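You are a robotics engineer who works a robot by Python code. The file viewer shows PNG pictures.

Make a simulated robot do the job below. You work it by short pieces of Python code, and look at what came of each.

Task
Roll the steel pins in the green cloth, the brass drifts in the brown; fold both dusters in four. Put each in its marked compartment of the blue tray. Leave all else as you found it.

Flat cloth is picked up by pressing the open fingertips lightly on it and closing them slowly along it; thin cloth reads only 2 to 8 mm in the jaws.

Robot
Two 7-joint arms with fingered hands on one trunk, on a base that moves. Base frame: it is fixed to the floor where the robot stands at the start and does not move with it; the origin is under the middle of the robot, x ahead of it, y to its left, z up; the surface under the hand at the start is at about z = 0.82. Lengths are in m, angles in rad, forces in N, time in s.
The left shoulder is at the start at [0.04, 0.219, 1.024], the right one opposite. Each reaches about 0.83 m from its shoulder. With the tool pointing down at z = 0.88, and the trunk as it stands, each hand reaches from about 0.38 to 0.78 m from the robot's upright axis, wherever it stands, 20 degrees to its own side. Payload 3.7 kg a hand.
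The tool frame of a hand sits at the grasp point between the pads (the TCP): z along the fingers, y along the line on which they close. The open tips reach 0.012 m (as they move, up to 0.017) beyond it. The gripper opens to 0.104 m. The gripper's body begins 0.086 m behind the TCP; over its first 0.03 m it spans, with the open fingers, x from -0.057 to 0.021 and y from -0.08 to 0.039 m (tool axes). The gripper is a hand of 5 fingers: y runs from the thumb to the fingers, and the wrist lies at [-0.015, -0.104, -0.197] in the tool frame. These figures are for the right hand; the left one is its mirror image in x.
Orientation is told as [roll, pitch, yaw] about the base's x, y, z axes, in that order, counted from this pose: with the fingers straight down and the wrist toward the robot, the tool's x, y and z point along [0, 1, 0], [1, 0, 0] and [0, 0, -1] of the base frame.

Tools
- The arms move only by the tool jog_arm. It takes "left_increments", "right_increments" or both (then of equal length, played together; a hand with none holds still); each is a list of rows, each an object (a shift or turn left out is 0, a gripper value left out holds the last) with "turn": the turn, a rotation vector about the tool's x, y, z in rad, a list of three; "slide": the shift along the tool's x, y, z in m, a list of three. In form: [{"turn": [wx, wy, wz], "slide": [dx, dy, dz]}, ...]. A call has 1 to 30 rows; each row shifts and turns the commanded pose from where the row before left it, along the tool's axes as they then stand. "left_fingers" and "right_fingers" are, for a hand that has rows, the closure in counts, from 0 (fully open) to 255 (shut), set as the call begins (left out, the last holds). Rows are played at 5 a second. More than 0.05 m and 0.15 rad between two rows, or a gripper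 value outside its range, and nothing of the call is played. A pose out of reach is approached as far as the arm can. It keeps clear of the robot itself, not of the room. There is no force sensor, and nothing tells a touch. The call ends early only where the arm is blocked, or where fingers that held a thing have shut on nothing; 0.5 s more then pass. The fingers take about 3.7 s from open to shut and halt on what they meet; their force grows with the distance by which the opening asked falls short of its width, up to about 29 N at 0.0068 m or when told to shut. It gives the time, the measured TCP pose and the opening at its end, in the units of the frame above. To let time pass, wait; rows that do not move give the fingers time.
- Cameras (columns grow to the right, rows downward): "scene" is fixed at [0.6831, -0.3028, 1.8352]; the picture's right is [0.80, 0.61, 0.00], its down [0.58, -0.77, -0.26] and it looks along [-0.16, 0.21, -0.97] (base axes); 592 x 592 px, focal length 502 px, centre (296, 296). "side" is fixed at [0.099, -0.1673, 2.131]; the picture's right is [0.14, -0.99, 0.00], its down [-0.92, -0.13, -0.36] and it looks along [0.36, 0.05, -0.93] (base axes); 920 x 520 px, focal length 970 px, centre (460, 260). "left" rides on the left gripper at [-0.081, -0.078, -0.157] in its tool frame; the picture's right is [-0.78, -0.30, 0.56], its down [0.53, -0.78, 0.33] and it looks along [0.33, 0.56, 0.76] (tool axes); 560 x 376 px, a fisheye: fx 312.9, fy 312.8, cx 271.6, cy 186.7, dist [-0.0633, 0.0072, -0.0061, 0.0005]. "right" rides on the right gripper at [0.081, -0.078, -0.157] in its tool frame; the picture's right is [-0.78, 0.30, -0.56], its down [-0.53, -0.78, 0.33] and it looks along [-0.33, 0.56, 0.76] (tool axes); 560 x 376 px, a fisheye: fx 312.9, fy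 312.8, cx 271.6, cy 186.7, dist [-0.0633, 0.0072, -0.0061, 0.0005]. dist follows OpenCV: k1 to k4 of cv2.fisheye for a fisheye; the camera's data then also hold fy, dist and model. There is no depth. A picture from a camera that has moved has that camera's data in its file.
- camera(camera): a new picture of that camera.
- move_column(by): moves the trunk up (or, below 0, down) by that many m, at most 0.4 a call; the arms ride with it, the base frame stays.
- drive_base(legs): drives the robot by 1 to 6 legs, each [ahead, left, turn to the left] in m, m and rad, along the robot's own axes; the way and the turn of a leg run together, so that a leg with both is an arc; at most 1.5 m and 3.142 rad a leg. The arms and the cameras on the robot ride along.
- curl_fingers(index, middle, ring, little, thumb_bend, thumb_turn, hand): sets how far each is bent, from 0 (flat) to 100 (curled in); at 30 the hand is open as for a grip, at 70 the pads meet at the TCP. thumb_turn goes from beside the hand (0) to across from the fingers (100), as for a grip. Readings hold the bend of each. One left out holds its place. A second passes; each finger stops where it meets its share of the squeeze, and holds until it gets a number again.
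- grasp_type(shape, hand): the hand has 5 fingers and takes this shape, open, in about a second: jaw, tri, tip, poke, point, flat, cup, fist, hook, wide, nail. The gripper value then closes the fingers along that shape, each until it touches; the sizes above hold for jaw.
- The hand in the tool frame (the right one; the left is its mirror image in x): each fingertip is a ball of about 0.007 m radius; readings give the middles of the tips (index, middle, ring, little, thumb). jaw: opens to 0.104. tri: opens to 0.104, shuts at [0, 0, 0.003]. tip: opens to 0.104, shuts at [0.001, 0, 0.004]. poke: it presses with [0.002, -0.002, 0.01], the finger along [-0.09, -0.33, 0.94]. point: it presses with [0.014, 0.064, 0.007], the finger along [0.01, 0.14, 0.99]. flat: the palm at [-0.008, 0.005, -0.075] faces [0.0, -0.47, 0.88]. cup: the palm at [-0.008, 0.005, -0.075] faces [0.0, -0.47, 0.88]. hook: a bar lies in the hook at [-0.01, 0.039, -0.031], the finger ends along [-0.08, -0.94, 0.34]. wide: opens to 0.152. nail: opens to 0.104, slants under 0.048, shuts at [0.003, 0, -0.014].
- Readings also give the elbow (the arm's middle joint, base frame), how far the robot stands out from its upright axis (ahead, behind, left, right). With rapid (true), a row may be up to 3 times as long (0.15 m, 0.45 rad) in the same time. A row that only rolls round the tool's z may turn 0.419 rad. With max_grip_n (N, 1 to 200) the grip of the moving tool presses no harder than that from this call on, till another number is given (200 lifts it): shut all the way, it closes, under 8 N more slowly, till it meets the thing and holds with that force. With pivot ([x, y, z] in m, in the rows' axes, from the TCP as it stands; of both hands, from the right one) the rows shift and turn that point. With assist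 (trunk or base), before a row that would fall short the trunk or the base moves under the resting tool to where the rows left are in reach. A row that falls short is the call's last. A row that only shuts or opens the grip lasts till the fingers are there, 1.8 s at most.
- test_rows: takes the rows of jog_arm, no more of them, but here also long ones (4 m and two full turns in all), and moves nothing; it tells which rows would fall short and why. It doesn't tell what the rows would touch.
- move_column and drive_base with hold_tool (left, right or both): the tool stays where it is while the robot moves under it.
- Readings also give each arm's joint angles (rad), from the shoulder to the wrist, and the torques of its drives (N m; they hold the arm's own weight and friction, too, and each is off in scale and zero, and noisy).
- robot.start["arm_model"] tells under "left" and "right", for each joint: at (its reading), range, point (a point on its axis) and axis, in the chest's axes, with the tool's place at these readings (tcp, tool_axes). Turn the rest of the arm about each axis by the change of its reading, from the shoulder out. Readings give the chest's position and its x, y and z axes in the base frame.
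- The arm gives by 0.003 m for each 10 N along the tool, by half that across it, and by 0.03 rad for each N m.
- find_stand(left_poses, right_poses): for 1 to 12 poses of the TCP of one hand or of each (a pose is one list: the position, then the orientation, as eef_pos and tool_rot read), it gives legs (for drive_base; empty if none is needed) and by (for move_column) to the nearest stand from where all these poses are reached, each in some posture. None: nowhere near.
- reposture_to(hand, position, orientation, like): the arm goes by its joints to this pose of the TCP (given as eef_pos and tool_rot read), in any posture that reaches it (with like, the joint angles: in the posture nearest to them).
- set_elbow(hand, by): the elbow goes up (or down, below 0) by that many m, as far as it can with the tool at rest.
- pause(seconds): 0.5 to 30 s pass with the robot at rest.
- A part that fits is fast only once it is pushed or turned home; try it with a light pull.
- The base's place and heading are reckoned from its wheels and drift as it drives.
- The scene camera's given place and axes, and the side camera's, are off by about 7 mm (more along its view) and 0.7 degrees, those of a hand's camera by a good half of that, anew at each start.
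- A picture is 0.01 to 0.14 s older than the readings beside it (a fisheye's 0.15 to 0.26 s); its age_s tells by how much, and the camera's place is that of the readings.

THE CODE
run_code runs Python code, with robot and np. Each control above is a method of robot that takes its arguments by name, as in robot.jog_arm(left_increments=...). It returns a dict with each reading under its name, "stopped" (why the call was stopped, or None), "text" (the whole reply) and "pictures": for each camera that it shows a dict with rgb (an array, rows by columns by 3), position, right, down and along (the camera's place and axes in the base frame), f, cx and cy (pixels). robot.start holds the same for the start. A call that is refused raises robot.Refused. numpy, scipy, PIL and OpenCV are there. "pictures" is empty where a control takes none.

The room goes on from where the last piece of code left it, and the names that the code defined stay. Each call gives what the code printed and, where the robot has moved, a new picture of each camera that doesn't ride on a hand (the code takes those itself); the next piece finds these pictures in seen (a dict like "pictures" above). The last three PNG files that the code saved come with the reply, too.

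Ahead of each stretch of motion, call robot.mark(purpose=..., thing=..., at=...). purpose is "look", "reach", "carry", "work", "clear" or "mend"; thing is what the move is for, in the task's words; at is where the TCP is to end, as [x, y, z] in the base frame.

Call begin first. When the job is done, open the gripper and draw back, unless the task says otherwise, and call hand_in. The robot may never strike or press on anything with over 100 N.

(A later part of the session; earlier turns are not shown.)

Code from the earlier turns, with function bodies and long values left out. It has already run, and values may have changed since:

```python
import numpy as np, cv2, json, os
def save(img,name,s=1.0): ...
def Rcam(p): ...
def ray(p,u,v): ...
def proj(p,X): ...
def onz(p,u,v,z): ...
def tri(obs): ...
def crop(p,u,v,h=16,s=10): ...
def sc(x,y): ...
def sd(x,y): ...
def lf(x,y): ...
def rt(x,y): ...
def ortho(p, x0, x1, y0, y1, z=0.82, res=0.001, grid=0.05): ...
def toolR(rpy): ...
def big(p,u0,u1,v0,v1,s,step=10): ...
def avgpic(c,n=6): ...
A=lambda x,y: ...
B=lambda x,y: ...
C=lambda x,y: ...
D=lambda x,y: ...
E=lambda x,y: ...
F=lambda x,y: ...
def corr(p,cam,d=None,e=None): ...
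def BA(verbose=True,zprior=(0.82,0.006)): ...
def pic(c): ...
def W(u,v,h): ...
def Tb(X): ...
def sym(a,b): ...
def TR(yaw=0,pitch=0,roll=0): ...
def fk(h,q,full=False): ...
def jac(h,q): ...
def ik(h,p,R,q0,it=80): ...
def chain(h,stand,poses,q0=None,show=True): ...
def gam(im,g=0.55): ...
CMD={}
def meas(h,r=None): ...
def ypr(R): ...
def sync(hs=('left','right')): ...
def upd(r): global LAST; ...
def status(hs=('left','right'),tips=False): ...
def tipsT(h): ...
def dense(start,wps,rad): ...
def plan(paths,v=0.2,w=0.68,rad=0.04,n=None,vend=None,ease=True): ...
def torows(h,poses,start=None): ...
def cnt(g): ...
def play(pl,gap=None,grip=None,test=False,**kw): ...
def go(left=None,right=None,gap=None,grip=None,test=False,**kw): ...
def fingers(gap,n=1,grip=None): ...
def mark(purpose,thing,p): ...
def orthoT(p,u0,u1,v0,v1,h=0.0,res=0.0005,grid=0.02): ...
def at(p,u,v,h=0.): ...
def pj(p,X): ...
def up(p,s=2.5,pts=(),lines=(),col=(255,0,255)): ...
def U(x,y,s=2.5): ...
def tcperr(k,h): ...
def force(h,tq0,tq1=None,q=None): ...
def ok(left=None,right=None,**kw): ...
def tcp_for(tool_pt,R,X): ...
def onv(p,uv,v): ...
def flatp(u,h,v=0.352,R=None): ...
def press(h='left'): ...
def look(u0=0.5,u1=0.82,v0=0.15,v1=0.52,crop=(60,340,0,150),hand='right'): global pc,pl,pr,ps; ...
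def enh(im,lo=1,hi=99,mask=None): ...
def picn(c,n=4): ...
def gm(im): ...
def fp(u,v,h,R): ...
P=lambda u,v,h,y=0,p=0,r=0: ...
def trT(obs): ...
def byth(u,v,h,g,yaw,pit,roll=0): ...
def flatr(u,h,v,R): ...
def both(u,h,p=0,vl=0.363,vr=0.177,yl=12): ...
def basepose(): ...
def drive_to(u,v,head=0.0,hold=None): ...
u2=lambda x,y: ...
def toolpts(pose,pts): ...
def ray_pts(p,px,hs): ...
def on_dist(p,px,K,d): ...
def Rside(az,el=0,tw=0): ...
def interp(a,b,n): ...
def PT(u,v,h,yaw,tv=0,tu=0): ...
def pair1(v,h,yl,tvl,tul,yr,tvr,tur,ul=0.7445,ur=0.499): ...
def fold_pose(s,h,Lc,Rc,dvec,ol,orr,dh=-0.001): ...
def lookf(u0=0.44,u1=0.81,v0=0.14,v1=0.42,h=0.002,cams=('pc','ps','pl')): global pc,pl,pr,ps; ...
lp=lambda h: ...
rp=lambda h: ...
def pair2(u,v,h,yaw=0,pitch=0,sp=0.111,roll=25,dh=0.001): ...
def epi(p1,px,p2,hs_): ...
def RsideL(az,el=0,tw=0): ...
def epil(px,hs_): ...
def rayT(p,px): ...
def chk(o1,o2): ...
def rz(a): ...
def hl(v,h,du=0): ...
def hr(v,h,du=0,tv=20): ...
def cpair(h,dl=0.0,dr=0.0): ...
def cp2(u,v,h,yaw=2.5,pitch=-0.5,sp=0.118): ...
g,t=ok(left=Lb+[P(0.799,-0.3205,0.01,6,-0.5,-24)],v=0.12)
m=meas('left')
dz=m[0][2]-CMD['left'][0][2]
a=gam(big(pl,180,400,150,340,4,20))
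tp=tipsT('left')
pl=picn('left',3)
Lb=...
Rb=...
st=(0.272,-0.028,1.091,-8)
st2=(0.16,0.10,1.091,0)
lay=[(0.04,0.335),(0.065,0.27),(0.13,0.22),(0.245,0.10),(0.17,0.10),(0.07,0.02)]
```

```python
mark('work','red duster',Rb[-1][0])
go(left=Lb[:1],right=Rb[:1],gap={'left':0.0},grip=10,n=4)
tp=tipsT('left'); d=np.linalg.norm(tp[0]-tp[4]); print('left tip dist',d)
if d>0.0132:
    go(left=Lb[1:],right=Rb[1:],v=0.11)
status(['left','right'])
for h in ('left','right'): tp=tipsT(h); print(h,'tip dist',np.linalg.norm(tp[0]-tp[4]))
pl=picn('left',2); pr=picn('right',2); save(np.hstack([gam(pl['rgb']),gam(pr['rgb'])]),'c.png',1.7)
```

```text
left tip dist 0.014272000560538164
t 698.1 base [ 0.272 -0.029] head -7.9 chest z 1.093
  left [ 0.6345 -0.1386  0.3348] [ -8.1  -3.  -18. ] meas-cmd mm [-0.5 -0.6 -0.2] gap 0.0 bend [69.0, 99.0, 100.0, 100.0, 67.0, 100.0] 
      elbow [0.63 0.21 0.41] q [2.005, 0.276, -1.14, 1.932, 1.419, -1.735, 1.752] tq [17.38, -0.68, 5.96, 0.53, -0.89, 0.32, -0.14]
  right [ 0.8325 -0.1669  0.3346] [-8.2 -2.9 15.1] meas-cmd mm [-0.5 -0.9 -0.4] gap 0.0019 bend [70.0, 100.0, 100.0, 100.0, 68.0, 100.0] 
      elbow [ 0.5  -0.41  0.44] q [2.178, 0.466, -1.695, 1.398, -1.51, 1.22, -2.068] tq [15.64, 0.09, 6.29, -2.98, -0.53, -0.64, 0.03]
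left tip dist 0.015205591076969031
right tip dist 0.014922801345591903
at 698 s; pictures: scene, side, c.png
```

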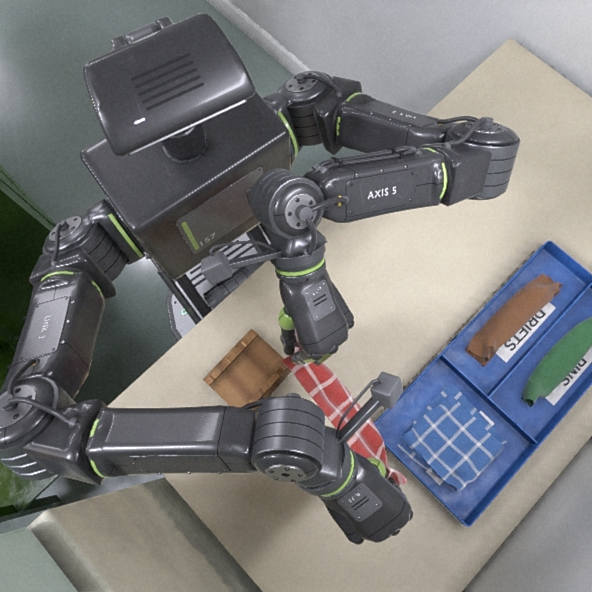

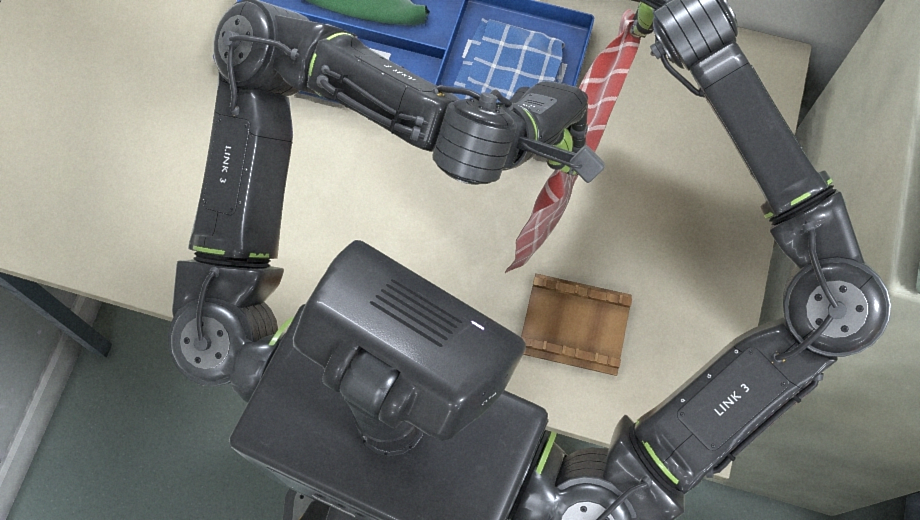

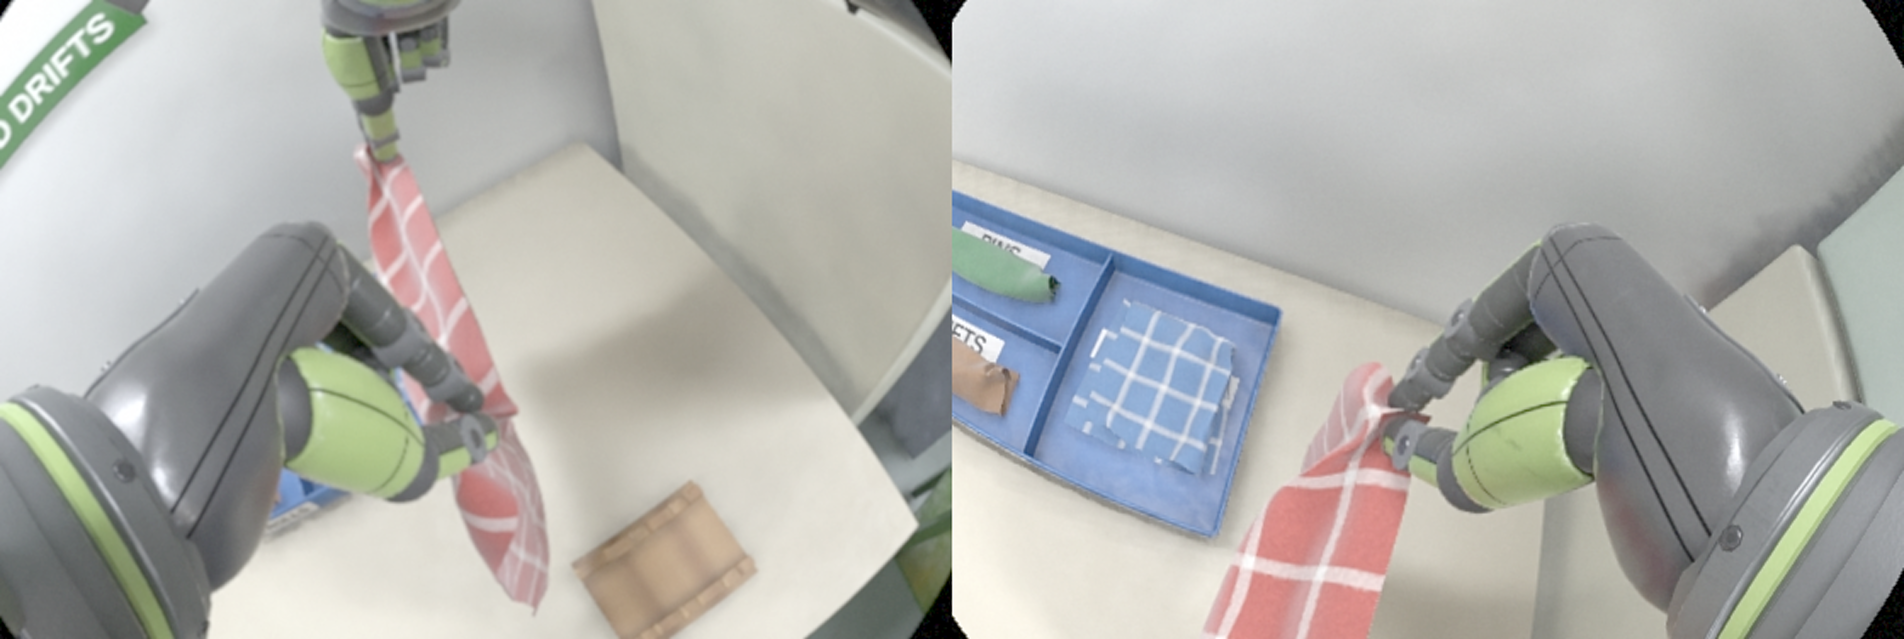

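```python
mark('carry','red duster',(0.61,0.07,0.335))
drive_to(0.135,0.125,0.0)
robot.pause(seconds=1.5); sync()
status(['left','right'])
pc=picn('scene',3); ps=picn('side',3); pl=picn('left',2); pr=picn('right',2); save(np.hstack([gam(pl['rgb']),gam(pr['rgb'])]),'c.png',1.7)
x,y=pj(pc,np.array([0.61,0.07,0.18])); save(gam(big(pc,x-110,x+110,y-110,y+110,4.5,10)),'a.png')
x,y=pj(ps,np.array([0.61,0.07,0.18])); save(gam(big(ps,x-90,x+90,y-150,y+150,3.5,20)),'b.png')
```

```text
drive None [ 0.13   0.128 -0.201]
t 700.6 base [0.13  0.128] head -0.2 chest z 1.093
  left [0.5049 0.0679 0.3347] [ -0.3  -3.1 -18.1] meas-cmd mm [0. 0. 0.] gap 0.0 bend [69.0, 99.0, 100.0, 100.0, 67.0, 100.0] 
      elbow [0.45 0.41 0.41] q [2.004, 0.276, -1.141, 1.932, 1.417, -1.733, 1.751] tq [16.3, -0.18, 6.06, -0.54, -0.98, 0.57, -0.18]
  right [0.7047 0.0662 0.3353] [-0.1 -3.2 14.9] meas-cmd mm [0. 0. 0.] gap 0.0019 bend [70.0, 100.0, 100.0, 100.0, 68.0, 100.0] 
      elbow [ 0.41 -0.22  0.44] q [2.18, 0.468, -1.696, 1.4, -1.513, 1.218, -2.068] tq [15.11, -0.8, 6.25, -3.14, -0.5, -0.72, -0.03]
at 703 s; pictures: scene, side, c.png, a.png, b.png
```

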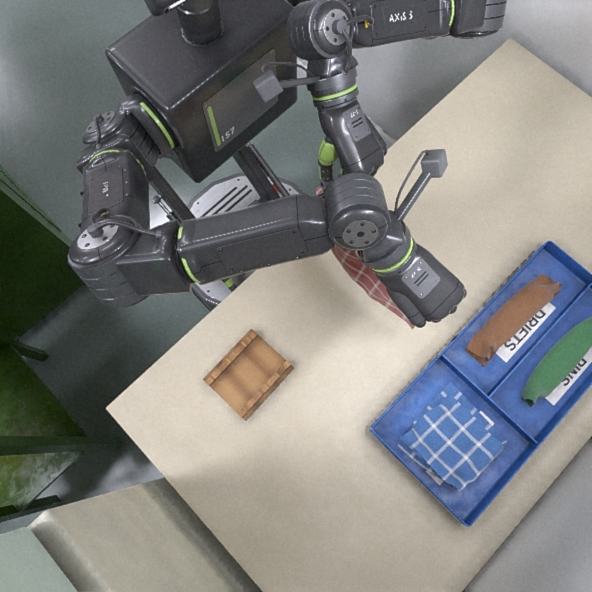

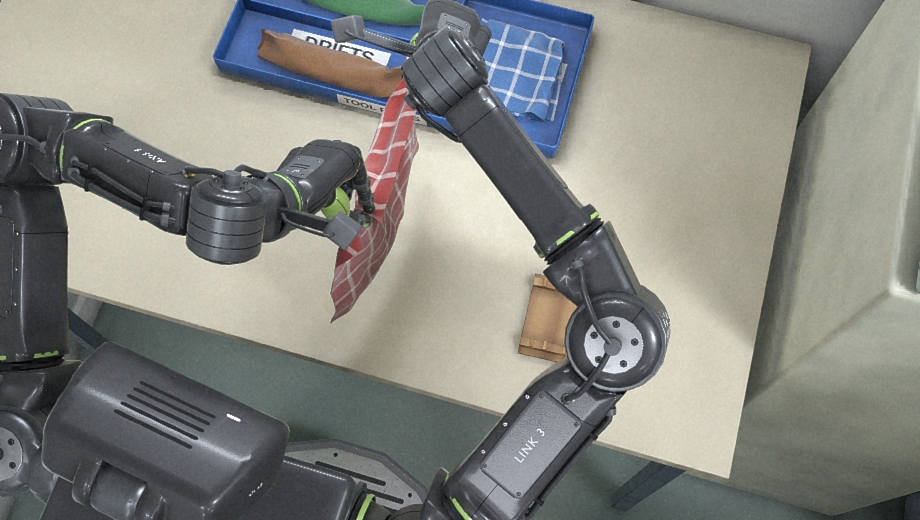

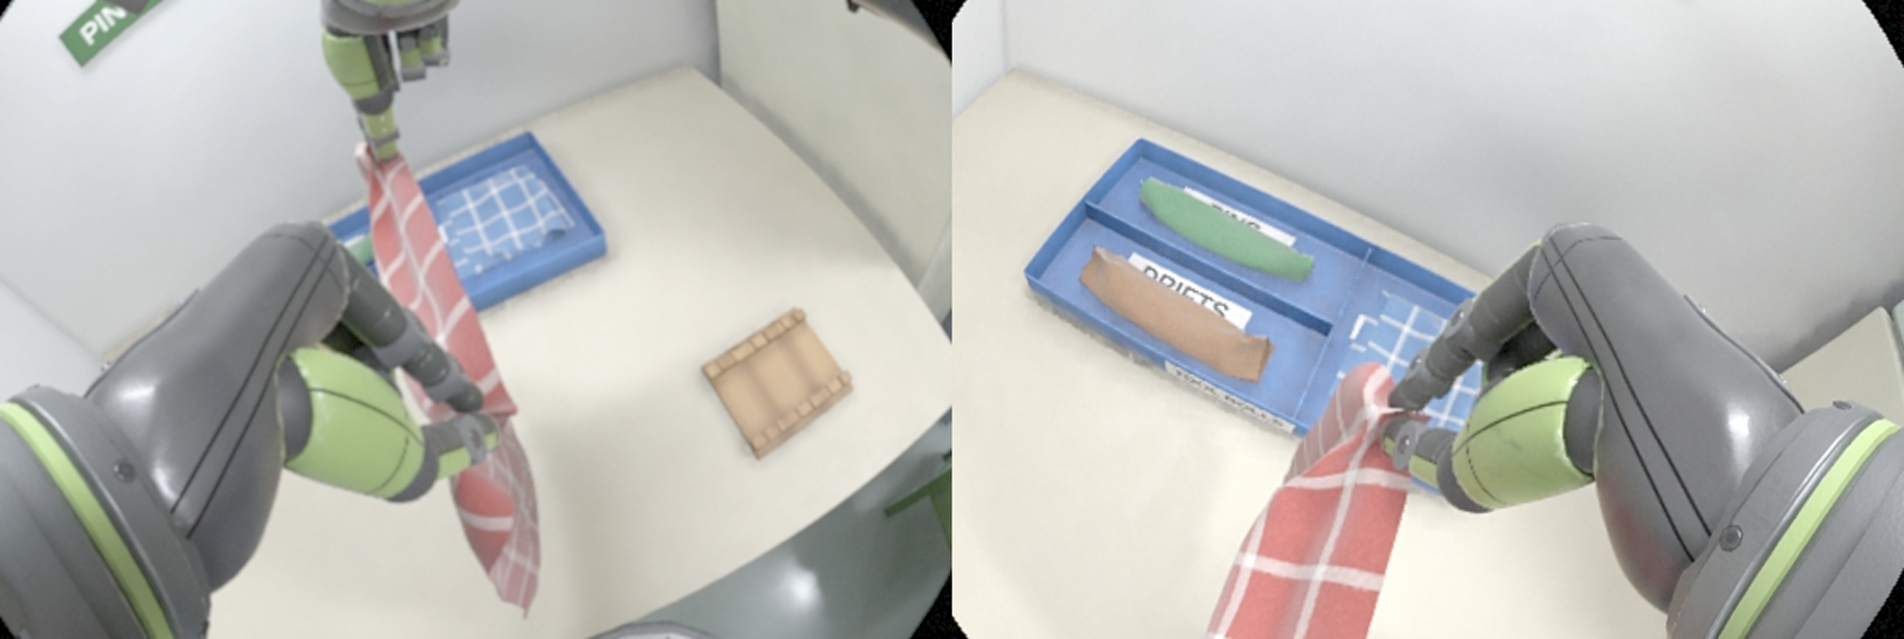

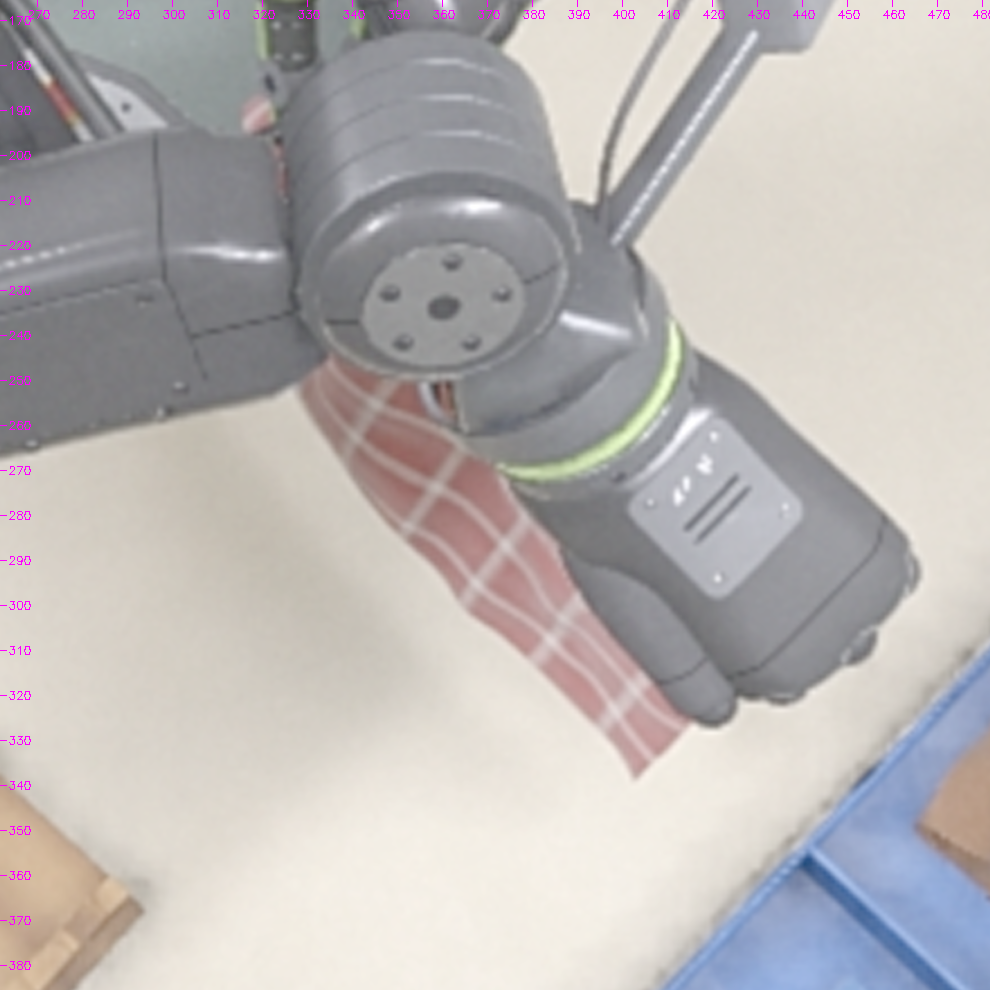

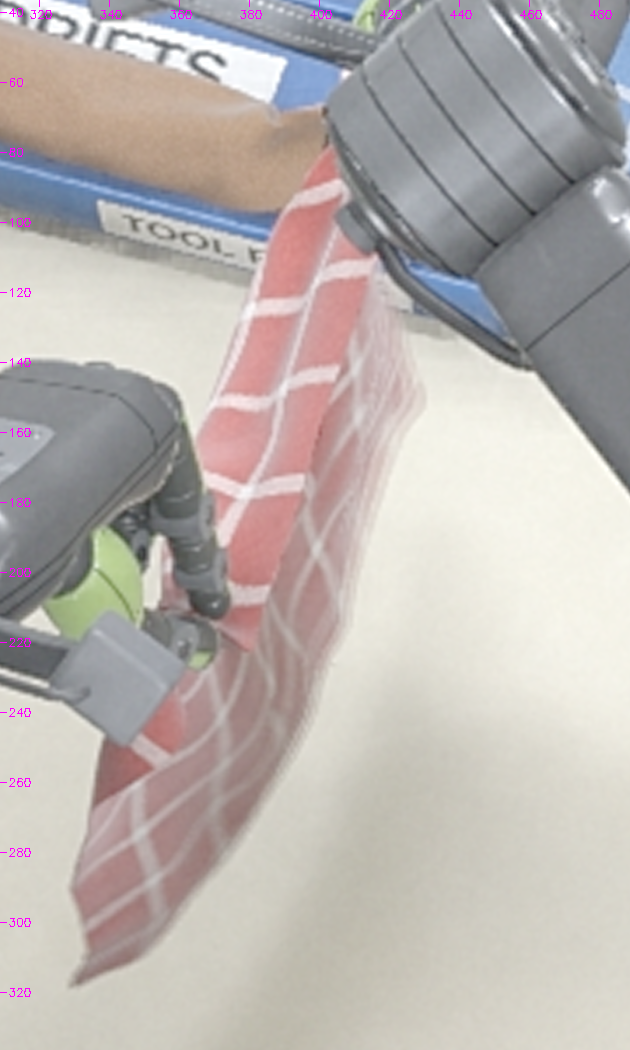

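```python
pc=pic('scene'); ps=pic('side'); pl=pic('left')
save(np.hstack([gam(big(pl,260,360,260,376,7,10)),gam(big(ps,310,410,230,346,7,10))]),'a.png')
chk((pc,(403,338)),(ps,(430,150))); chk((pl,(309,362)),(ps,(329,318)))
ULr,URr=0.513,0.716
def rl(v,h,du=0,roll=-15): return P(ULr+du,v,h,0,-2,roll)
def rr(v,h,du=0,roll=13): return P(URr+du,v,h,0,-2,roll)
lay=[(0.072,0.295),(0.095,0.262),(0.155,0.222),(0.22,0.165),(0.275,0.11)]
ret=[(0.24,0.125),(0.19,0.115),(0.14,0.085),(0.10,0.045),(0.09,0.02)]
print(ok(left=[rl(*x) for x in lay+ret],right=[rr(*x) for x in lay+ret],v=0.12)[0])
```

```text
[0.7244 0.0628 0.0665] res [ 1.9 -1. ] [2.1 1.7]
[0.4407 0.1172 0.0905] res [-0.4 -0.6] [-0.1  0.7]
True
at 705 s; pictures: scene, side, a.png
```

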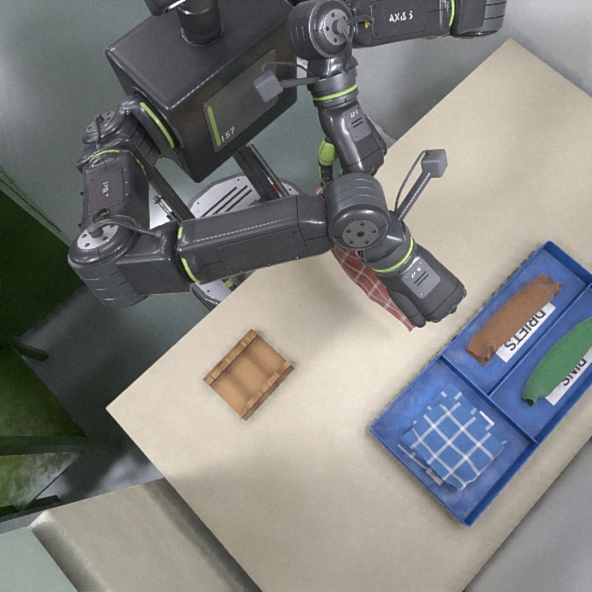

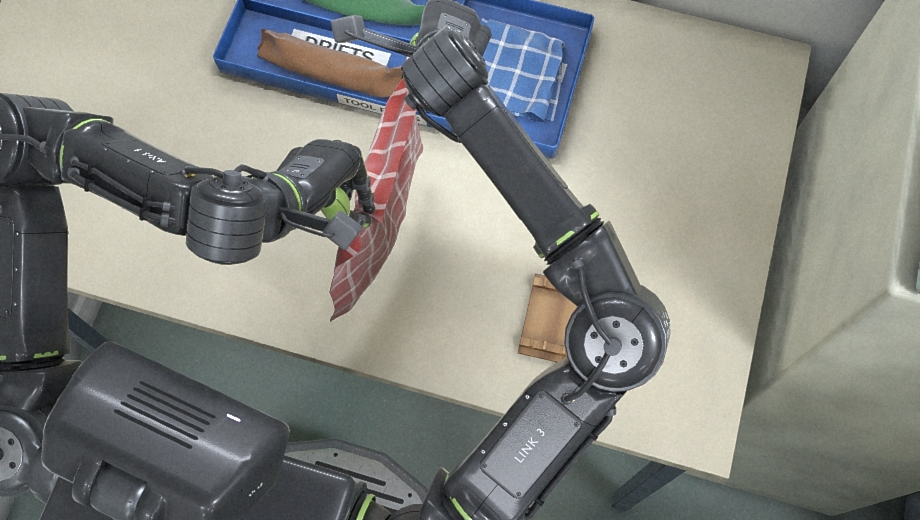

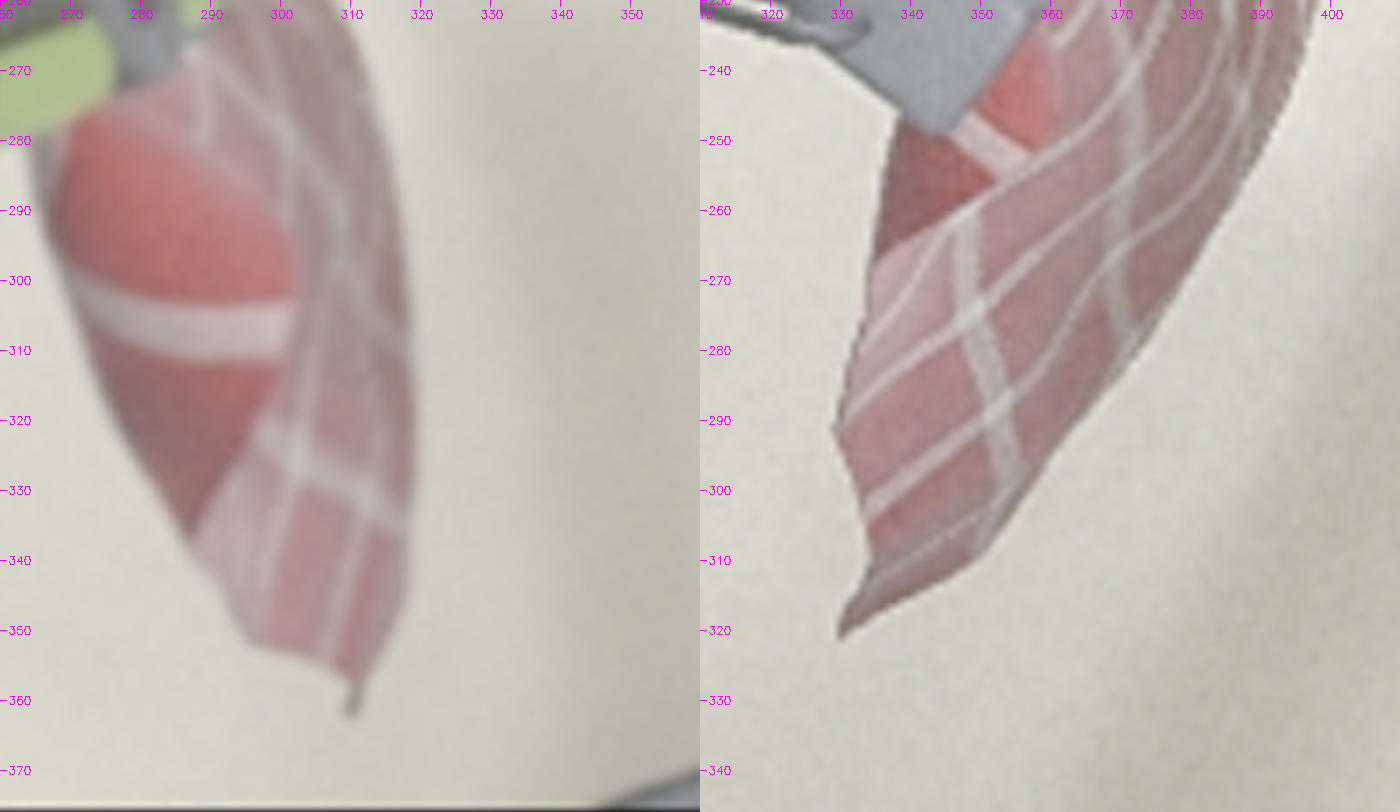

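```python
ULr,URr=0.522,0.724
lay=[(0.068,0.30),(0.083,0.272),(0.15,0.245),(0.22,0.19),(0.27,0.135),(0.295,0.108)]
Lb=[rl(v,h-0.016,roll=-15+min(k,4)*1.5) for k,(v,h) in enumerate(lay)]; Rb=[rr(v,h) for v,h in lay]
g,t=ok(left=Lb,right=Rb,v=0.1)
if g:
    mark('work','red duster',Rb[-1][0])
    go(left=Lb,right=Rb,v=0.10)
    status(['left','right'])
    pc=picn('scene',3); ps=picn('side',3); pl=picn('left',3); pr=picn('right',3)
    save(np.hstack([orthoT(p,0.42,0.80,0.02,0.34,h=0.001,res=0.0004) for p in (pc,ps)]),'a.png')
    save(np.hstack([orthoT(p,0.42,0.80,0.02,0.34,h=0.001,res=0.0004) for p in (pl,pr)]),'b.png')
```

```text
t 710.0 base [0.13  0.128] head -0.2 chest z 1.093
  left [0.523  0.2954 0.0916] [-0.1 -1.9 -8.9] meas-cmd mm [ 1.   0.4 -0.4] gap 0.0 bend [69.0, 99.0, 100.0, 100.0, 67.0, 100.0] 
      elbow [0.33 0.62 0.26] q [1.47, 1.114, -1.419, 2.47, 0.949, -1.37, 1.443] tq [11.97, -0.43, 5.48, 3.58, -0.82, 0.41, -0.17]
  right [0.7243 0.2951 0.108 ] [-0.  -2.1 13. ] meas-cmd mm [0.3 0.1 0. ] gap 0.0019 bend [71.0, 100.0, 100.0, 100.0, 68.0, 100.0] 
      elbow [ 0.48 -0.03  0.31] q [1.684, -0.147, -1.681, 1.038, -2.021, 1.107, -1.726] tq [18.29, 1.54, 5.88, -1.27, -0.69, -0.39, -0.01]
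at 710 s; pictures: scene, side, a.png, b.png
```

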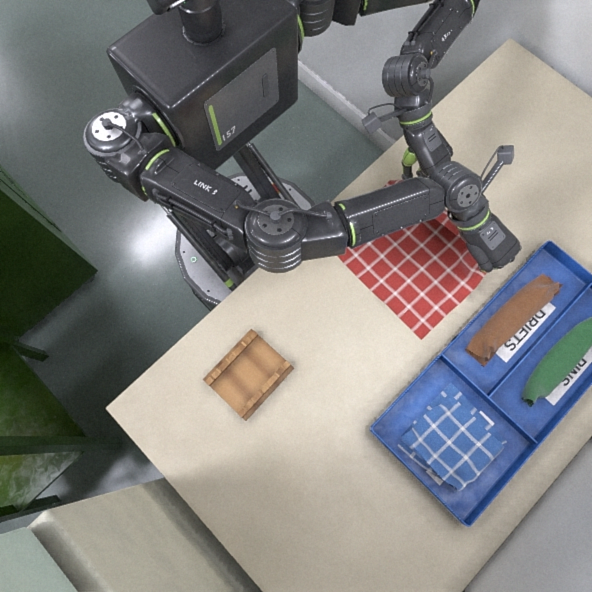

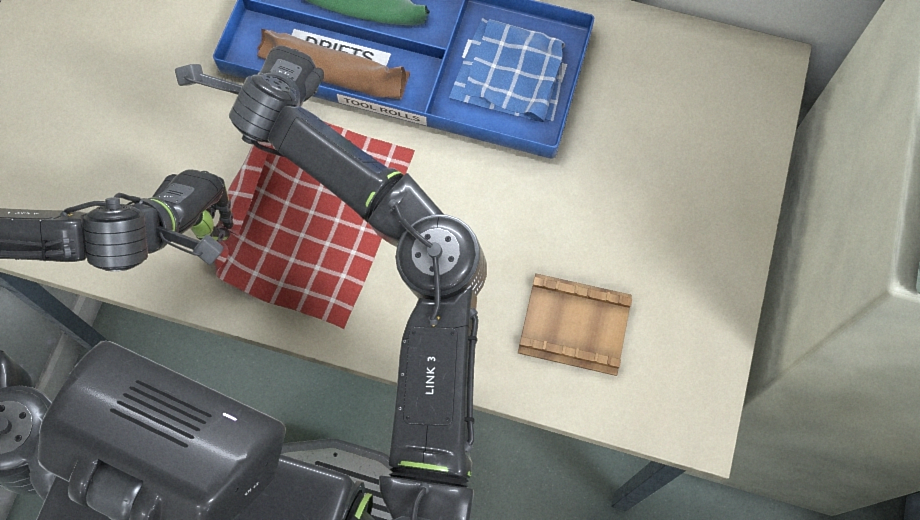

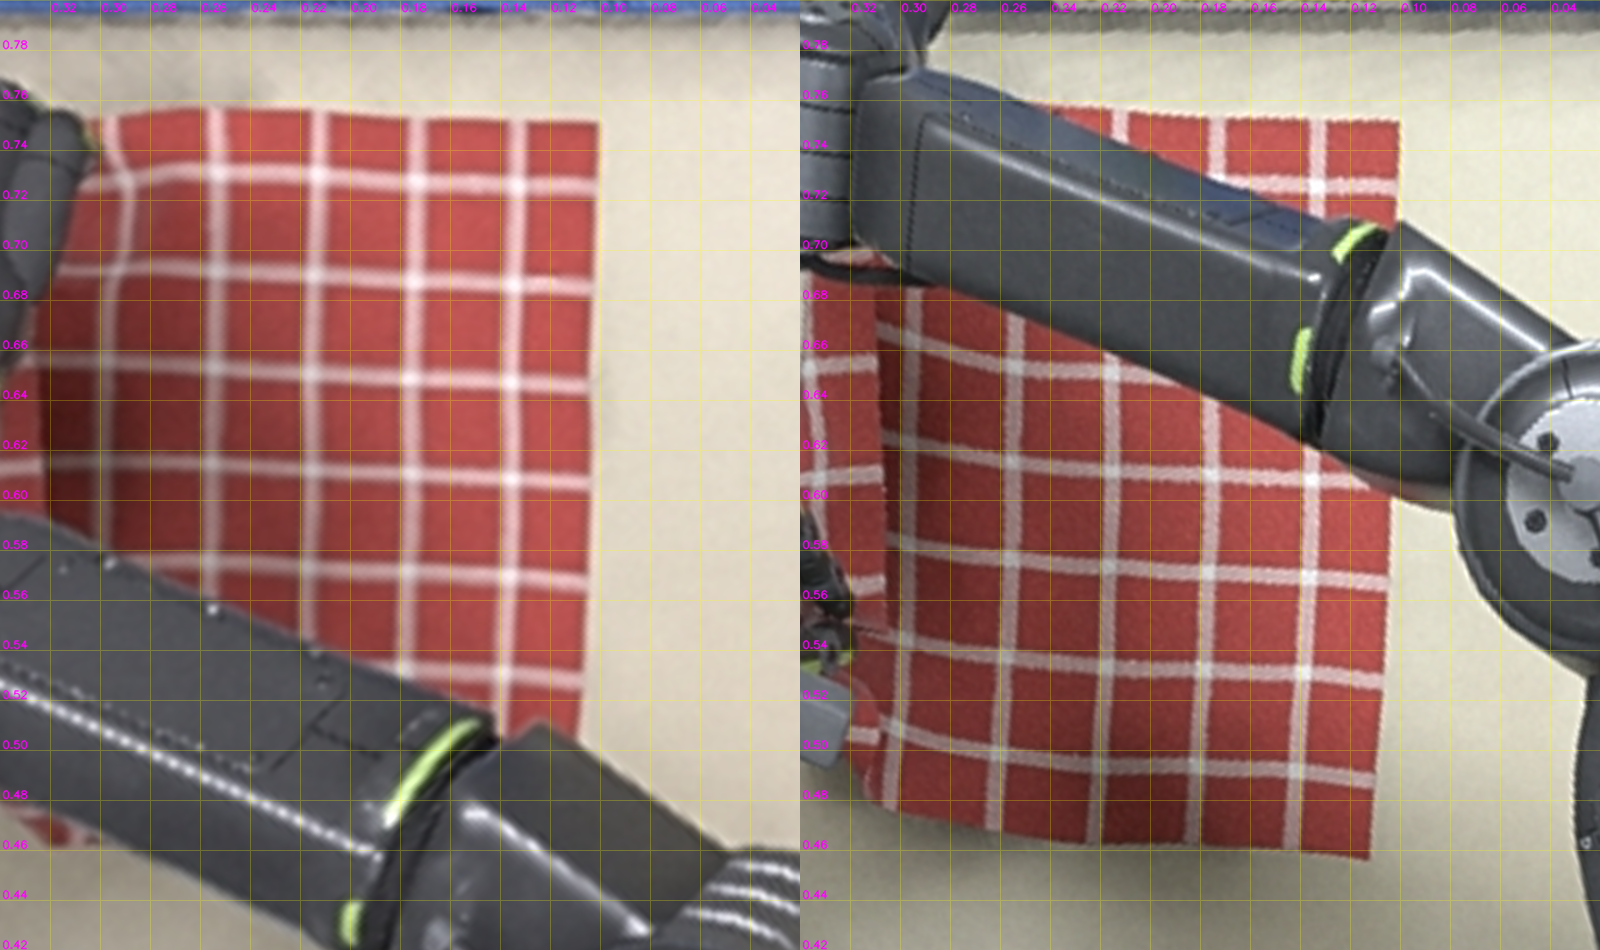

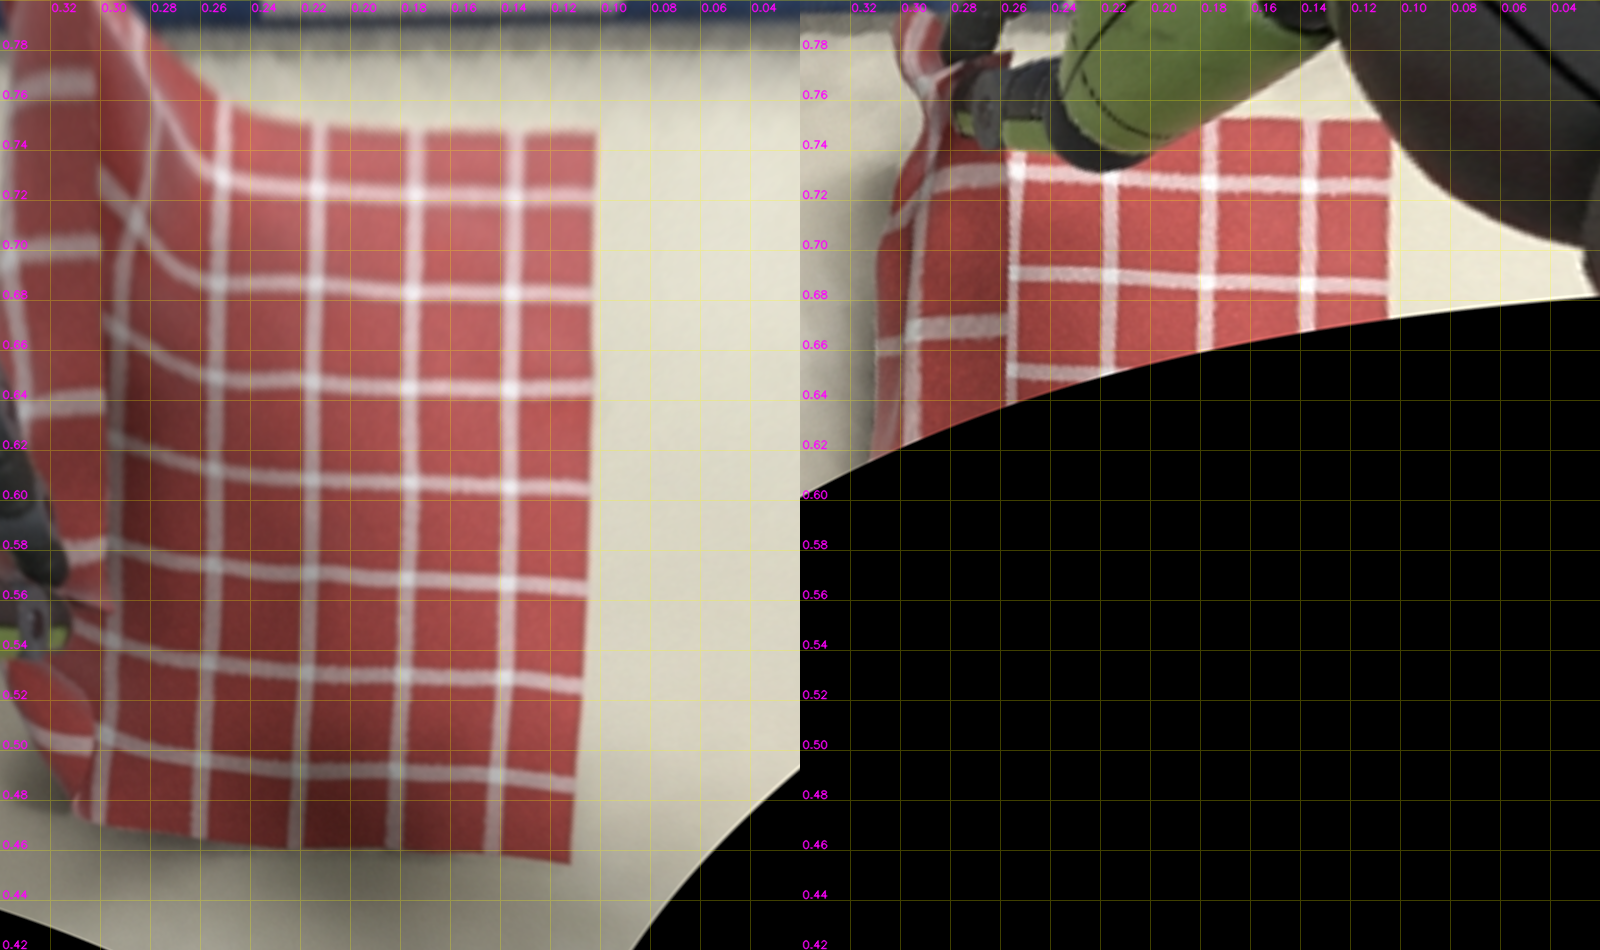

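```python
status(['left','right'],tips=True)
print(basepose())
p1=pic('scene'); p2=pic('side')
save(orthoT(p1,0.38,0.85,0.0,0.5,h=0.0,res=0.0006),'a.png',1)
save(orthoT(p2,0.38,0.85,0.0,0.5,h=0.0,res=0.0006),'b.png',1)
import inspect
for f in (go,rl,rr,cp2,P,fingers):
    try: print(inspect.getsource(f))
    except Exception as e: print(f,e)
```

```text
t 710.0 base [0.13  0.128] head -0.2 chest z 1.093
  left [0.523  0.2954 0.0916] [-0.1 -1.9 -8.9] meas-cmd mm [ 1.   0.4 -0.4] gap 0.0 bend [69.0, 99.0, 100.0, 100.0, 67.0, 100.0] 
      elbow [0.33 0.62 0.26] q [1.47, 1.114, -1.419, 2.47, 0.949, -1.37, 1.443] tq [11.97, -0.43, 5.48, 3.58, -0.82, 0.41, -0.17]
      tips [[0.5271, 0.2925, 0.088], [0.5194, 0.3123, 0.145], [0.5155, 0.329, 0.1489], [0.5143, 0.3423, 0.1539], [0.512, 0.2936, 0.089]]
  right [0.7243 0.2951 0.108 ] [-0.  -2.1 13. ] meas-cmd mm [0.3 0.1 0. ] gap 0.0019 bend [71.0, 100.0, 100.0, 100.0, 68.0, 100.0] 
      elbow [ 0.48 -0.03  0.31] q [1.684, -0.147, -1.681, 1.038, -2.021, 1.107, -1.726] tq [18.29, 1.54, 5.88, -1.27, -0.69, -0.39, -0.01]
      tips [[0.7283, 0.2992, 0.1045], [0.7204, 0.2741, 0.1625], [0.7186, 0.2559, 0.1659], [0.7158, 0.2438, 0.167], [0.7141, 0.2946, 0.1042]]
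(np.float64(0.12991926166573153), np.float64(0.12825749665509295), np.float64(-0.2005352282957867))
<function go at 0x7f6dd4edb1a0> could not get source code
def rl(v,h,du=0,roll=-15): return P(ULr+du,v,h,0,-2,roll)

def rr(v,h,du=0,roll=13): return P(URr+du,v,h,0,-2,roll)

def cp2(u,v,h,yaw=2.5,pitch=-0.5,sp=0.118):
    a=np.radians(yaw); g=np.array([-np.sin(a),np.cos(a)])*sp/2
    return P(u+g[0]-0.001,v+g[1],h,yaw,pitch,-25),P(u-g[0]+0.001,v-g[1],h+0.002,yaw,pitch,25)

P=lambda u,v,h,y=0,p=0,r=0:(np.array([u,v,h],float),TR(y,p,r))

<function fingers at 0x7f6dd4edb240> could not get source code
at 710 s; pictures: a.png, b.png
```

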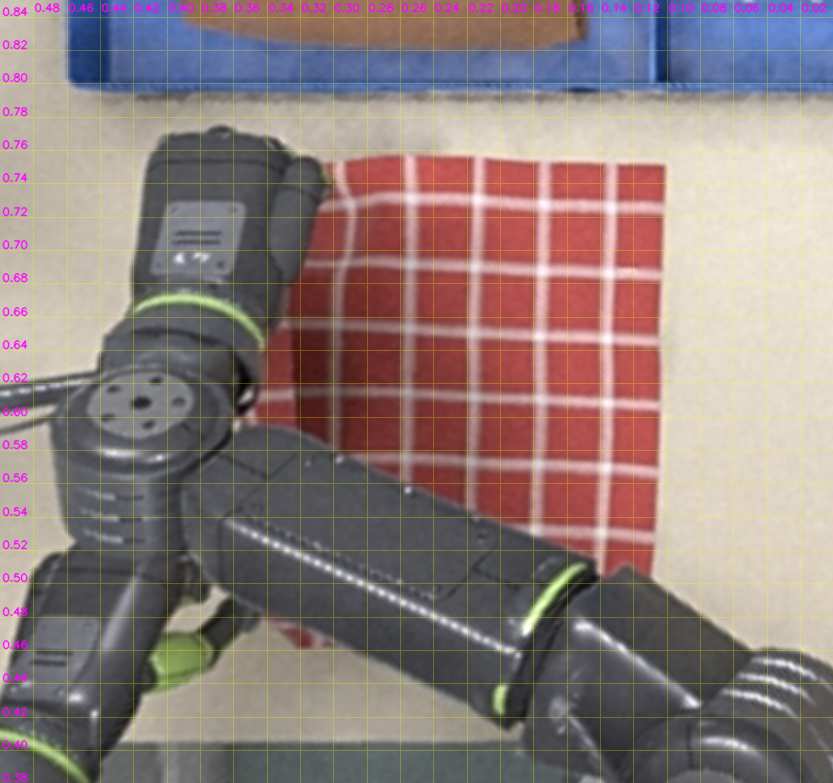

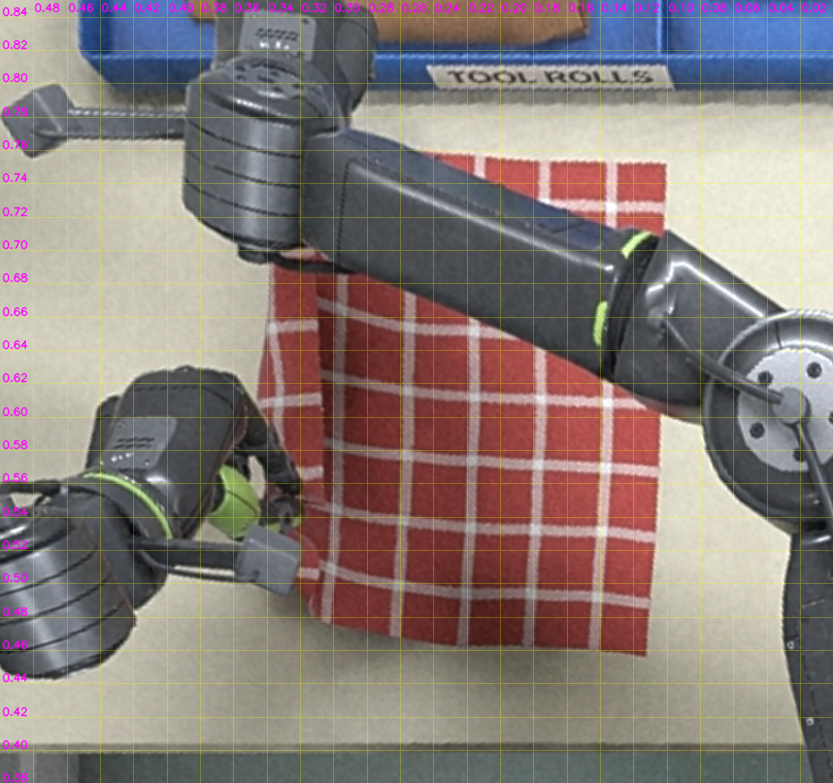

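```python
pL=pic('left'); pR=pic('right')
save(pL['rgb'],'a.png',2); save(pR['rgb'],'b.png',2)
path=[(0.275,0.112,-0.002),(0.245,0.118,-0.005),(0.21,0.105,-0.008),(0.175,0.08,-0.011),(0.15,0.05,-0.013)]
Ls=[rl(v+0.003*i/4*2,h-0.016+0.012*i/4,du,-9-3*min(i,2)) for i,(v,h,du) in enumerate(path)]
Rs=[rr(v,h,du) for v,h,du in path]
print(ok(left=Ls,right=Rs))
```

```text
(True, 'every row is in reach')
at 710 s; pictures: scene, side, a.png, b.png
```

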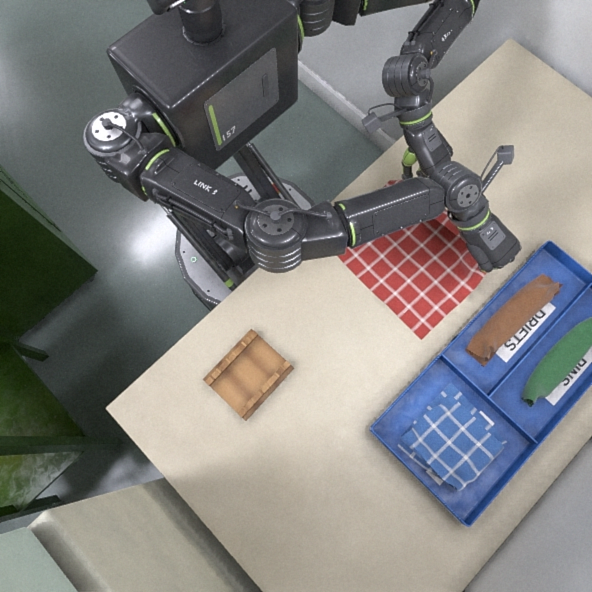

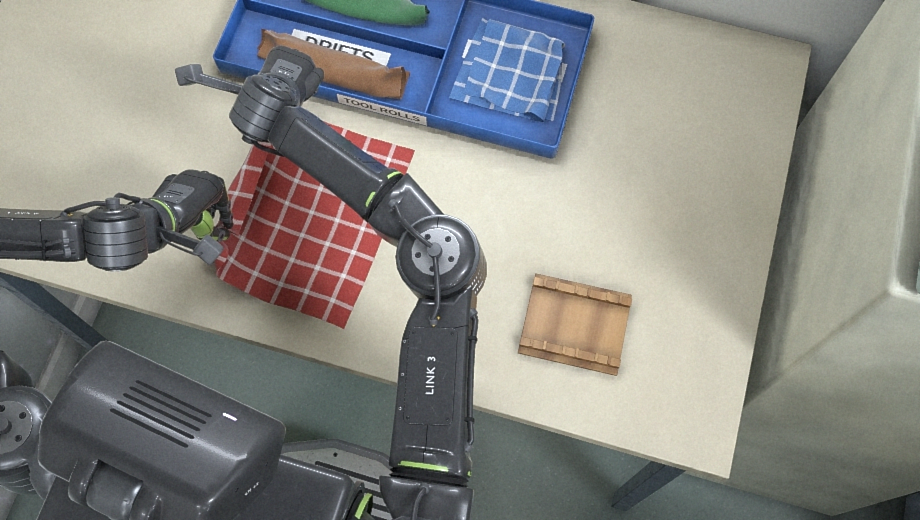

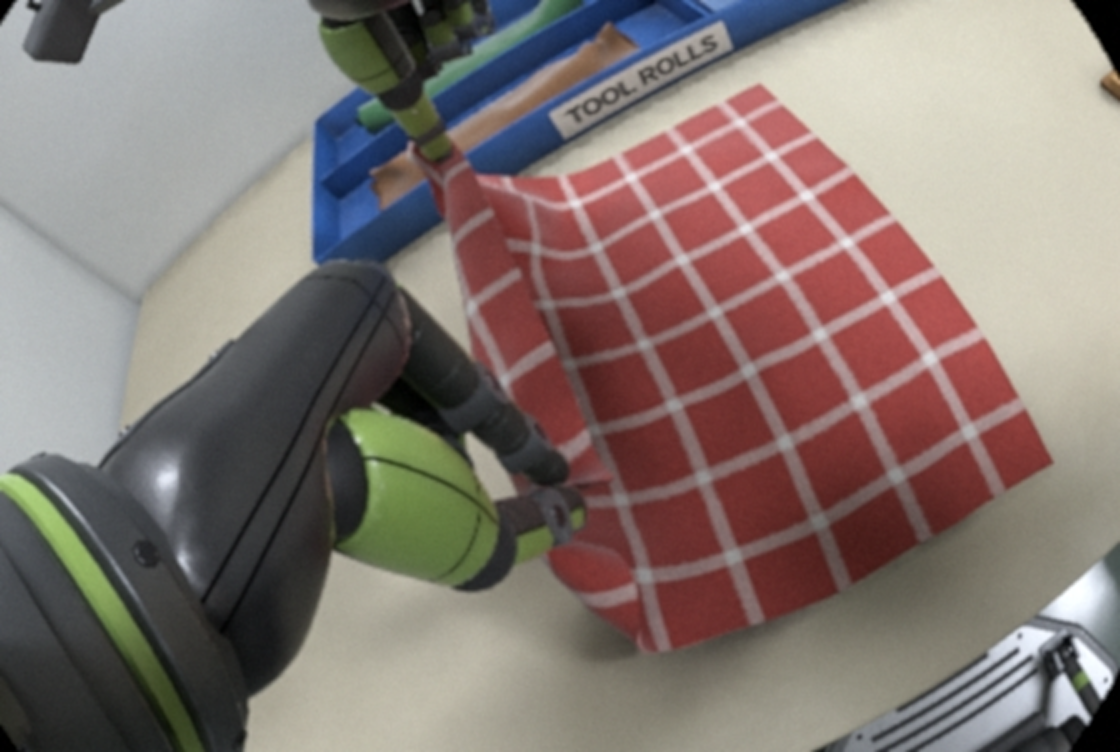

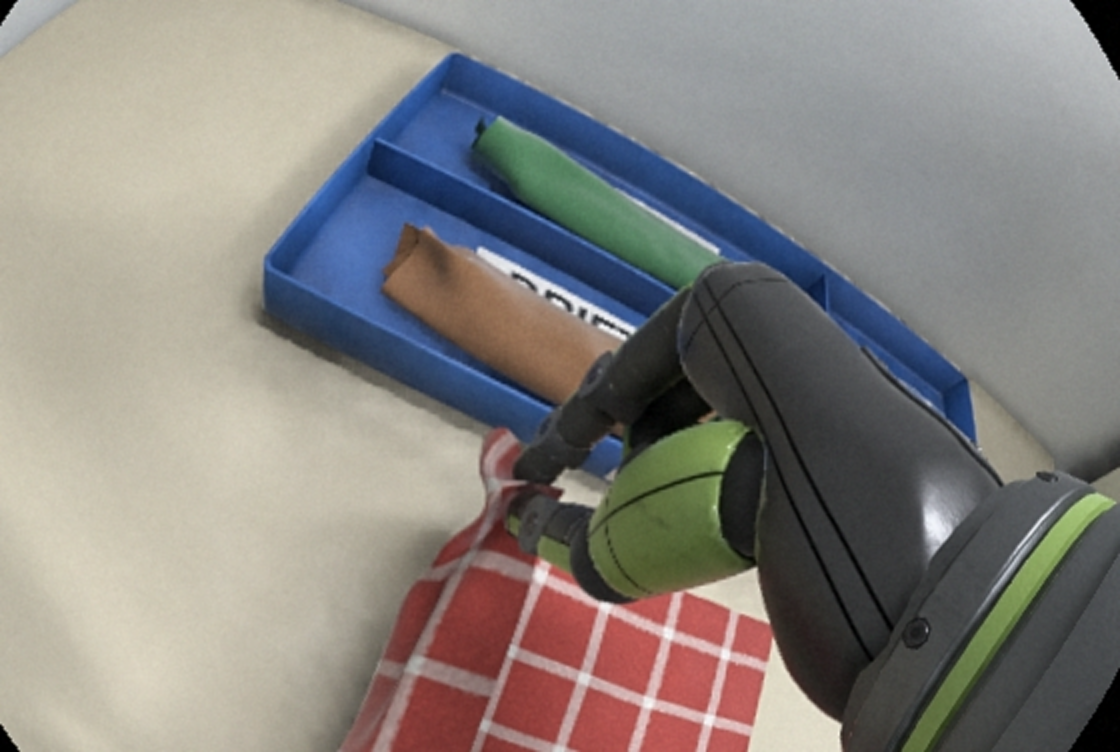

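```python
mark('work','red duster (first fold)',(0.61,0.15,0.05))
go(left=Ls,right=Rs,v=0.09)
status(['left','right'],tips=True)
p1=pic('scene'); p2=pic('side'); pL=pic('left'); pR=pic('right')
save(np.hstack([orthoT(p1,0.42,0.8,0.04,0.34,h=0.0,res=0.0006),orthoT(p2,0.42,0.8,0.04,0.34,h=0.0,res=0.0006)]),'c.png',1)
save(pL['rgb'],'a.png',2); save(pR['rgb'],'b.png',2)
```

```text
t 712.6 base [0.13  0.128] head -0.2 chest z 1.093
  left [0.5095 0.1553 0.0465] [  0.1  -2.1 -15. ] meas-cmd mm [ 0.5 -0.7  0.5] gap 0.0 bend [69.0, 99.0, 100.0, 100.0, 67.0, 100.0] 
      elbow [0.44 0.51 0.22] q [1.367, 0.614, -1.555, 2.395, 0.66, -1.536, 1.852] tq [16.15, -0.02, 6.2, 3.29, -0.9, 0.41, -0.16]
      tips [[0.5136, 0.152, 0.0433], [0.5056, 0.1778, 0.0978], [0.5017, 0.1948, 0.0998], [0.5005, 0.2085, 0.1034], [0.4985, 0.1532, 0.0441]]
  right [0.7106 0.1498 0.0497] [-0.1 -1.9 12.7] meas-cmd mm [-0.4 -0.2 -0.3] gap 0.0019 bend [71.0, 100.0, 100.0, 100.0, 68.0, 100.0] 
      elbow [ 0.48 -0.17  0.27] q [1.574, 0.318, -1.693, 1.536, -2.21, 1.082, -1.646] tq [17.93, -0.14, 7.29, -0.81, -0.6, -0.23, -0.04]
      tips [[0.7147, 0.1538, 0.0461], [0.7069, 0.1291, 0.1043], [0.7051, 0.1108, 0.1078], [0.7022, 0.0988, 0.109], [0.7004, 0.1493, 0.046]]
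at 713 s; pictures: scene, side, c.png, a.png, b.png
```

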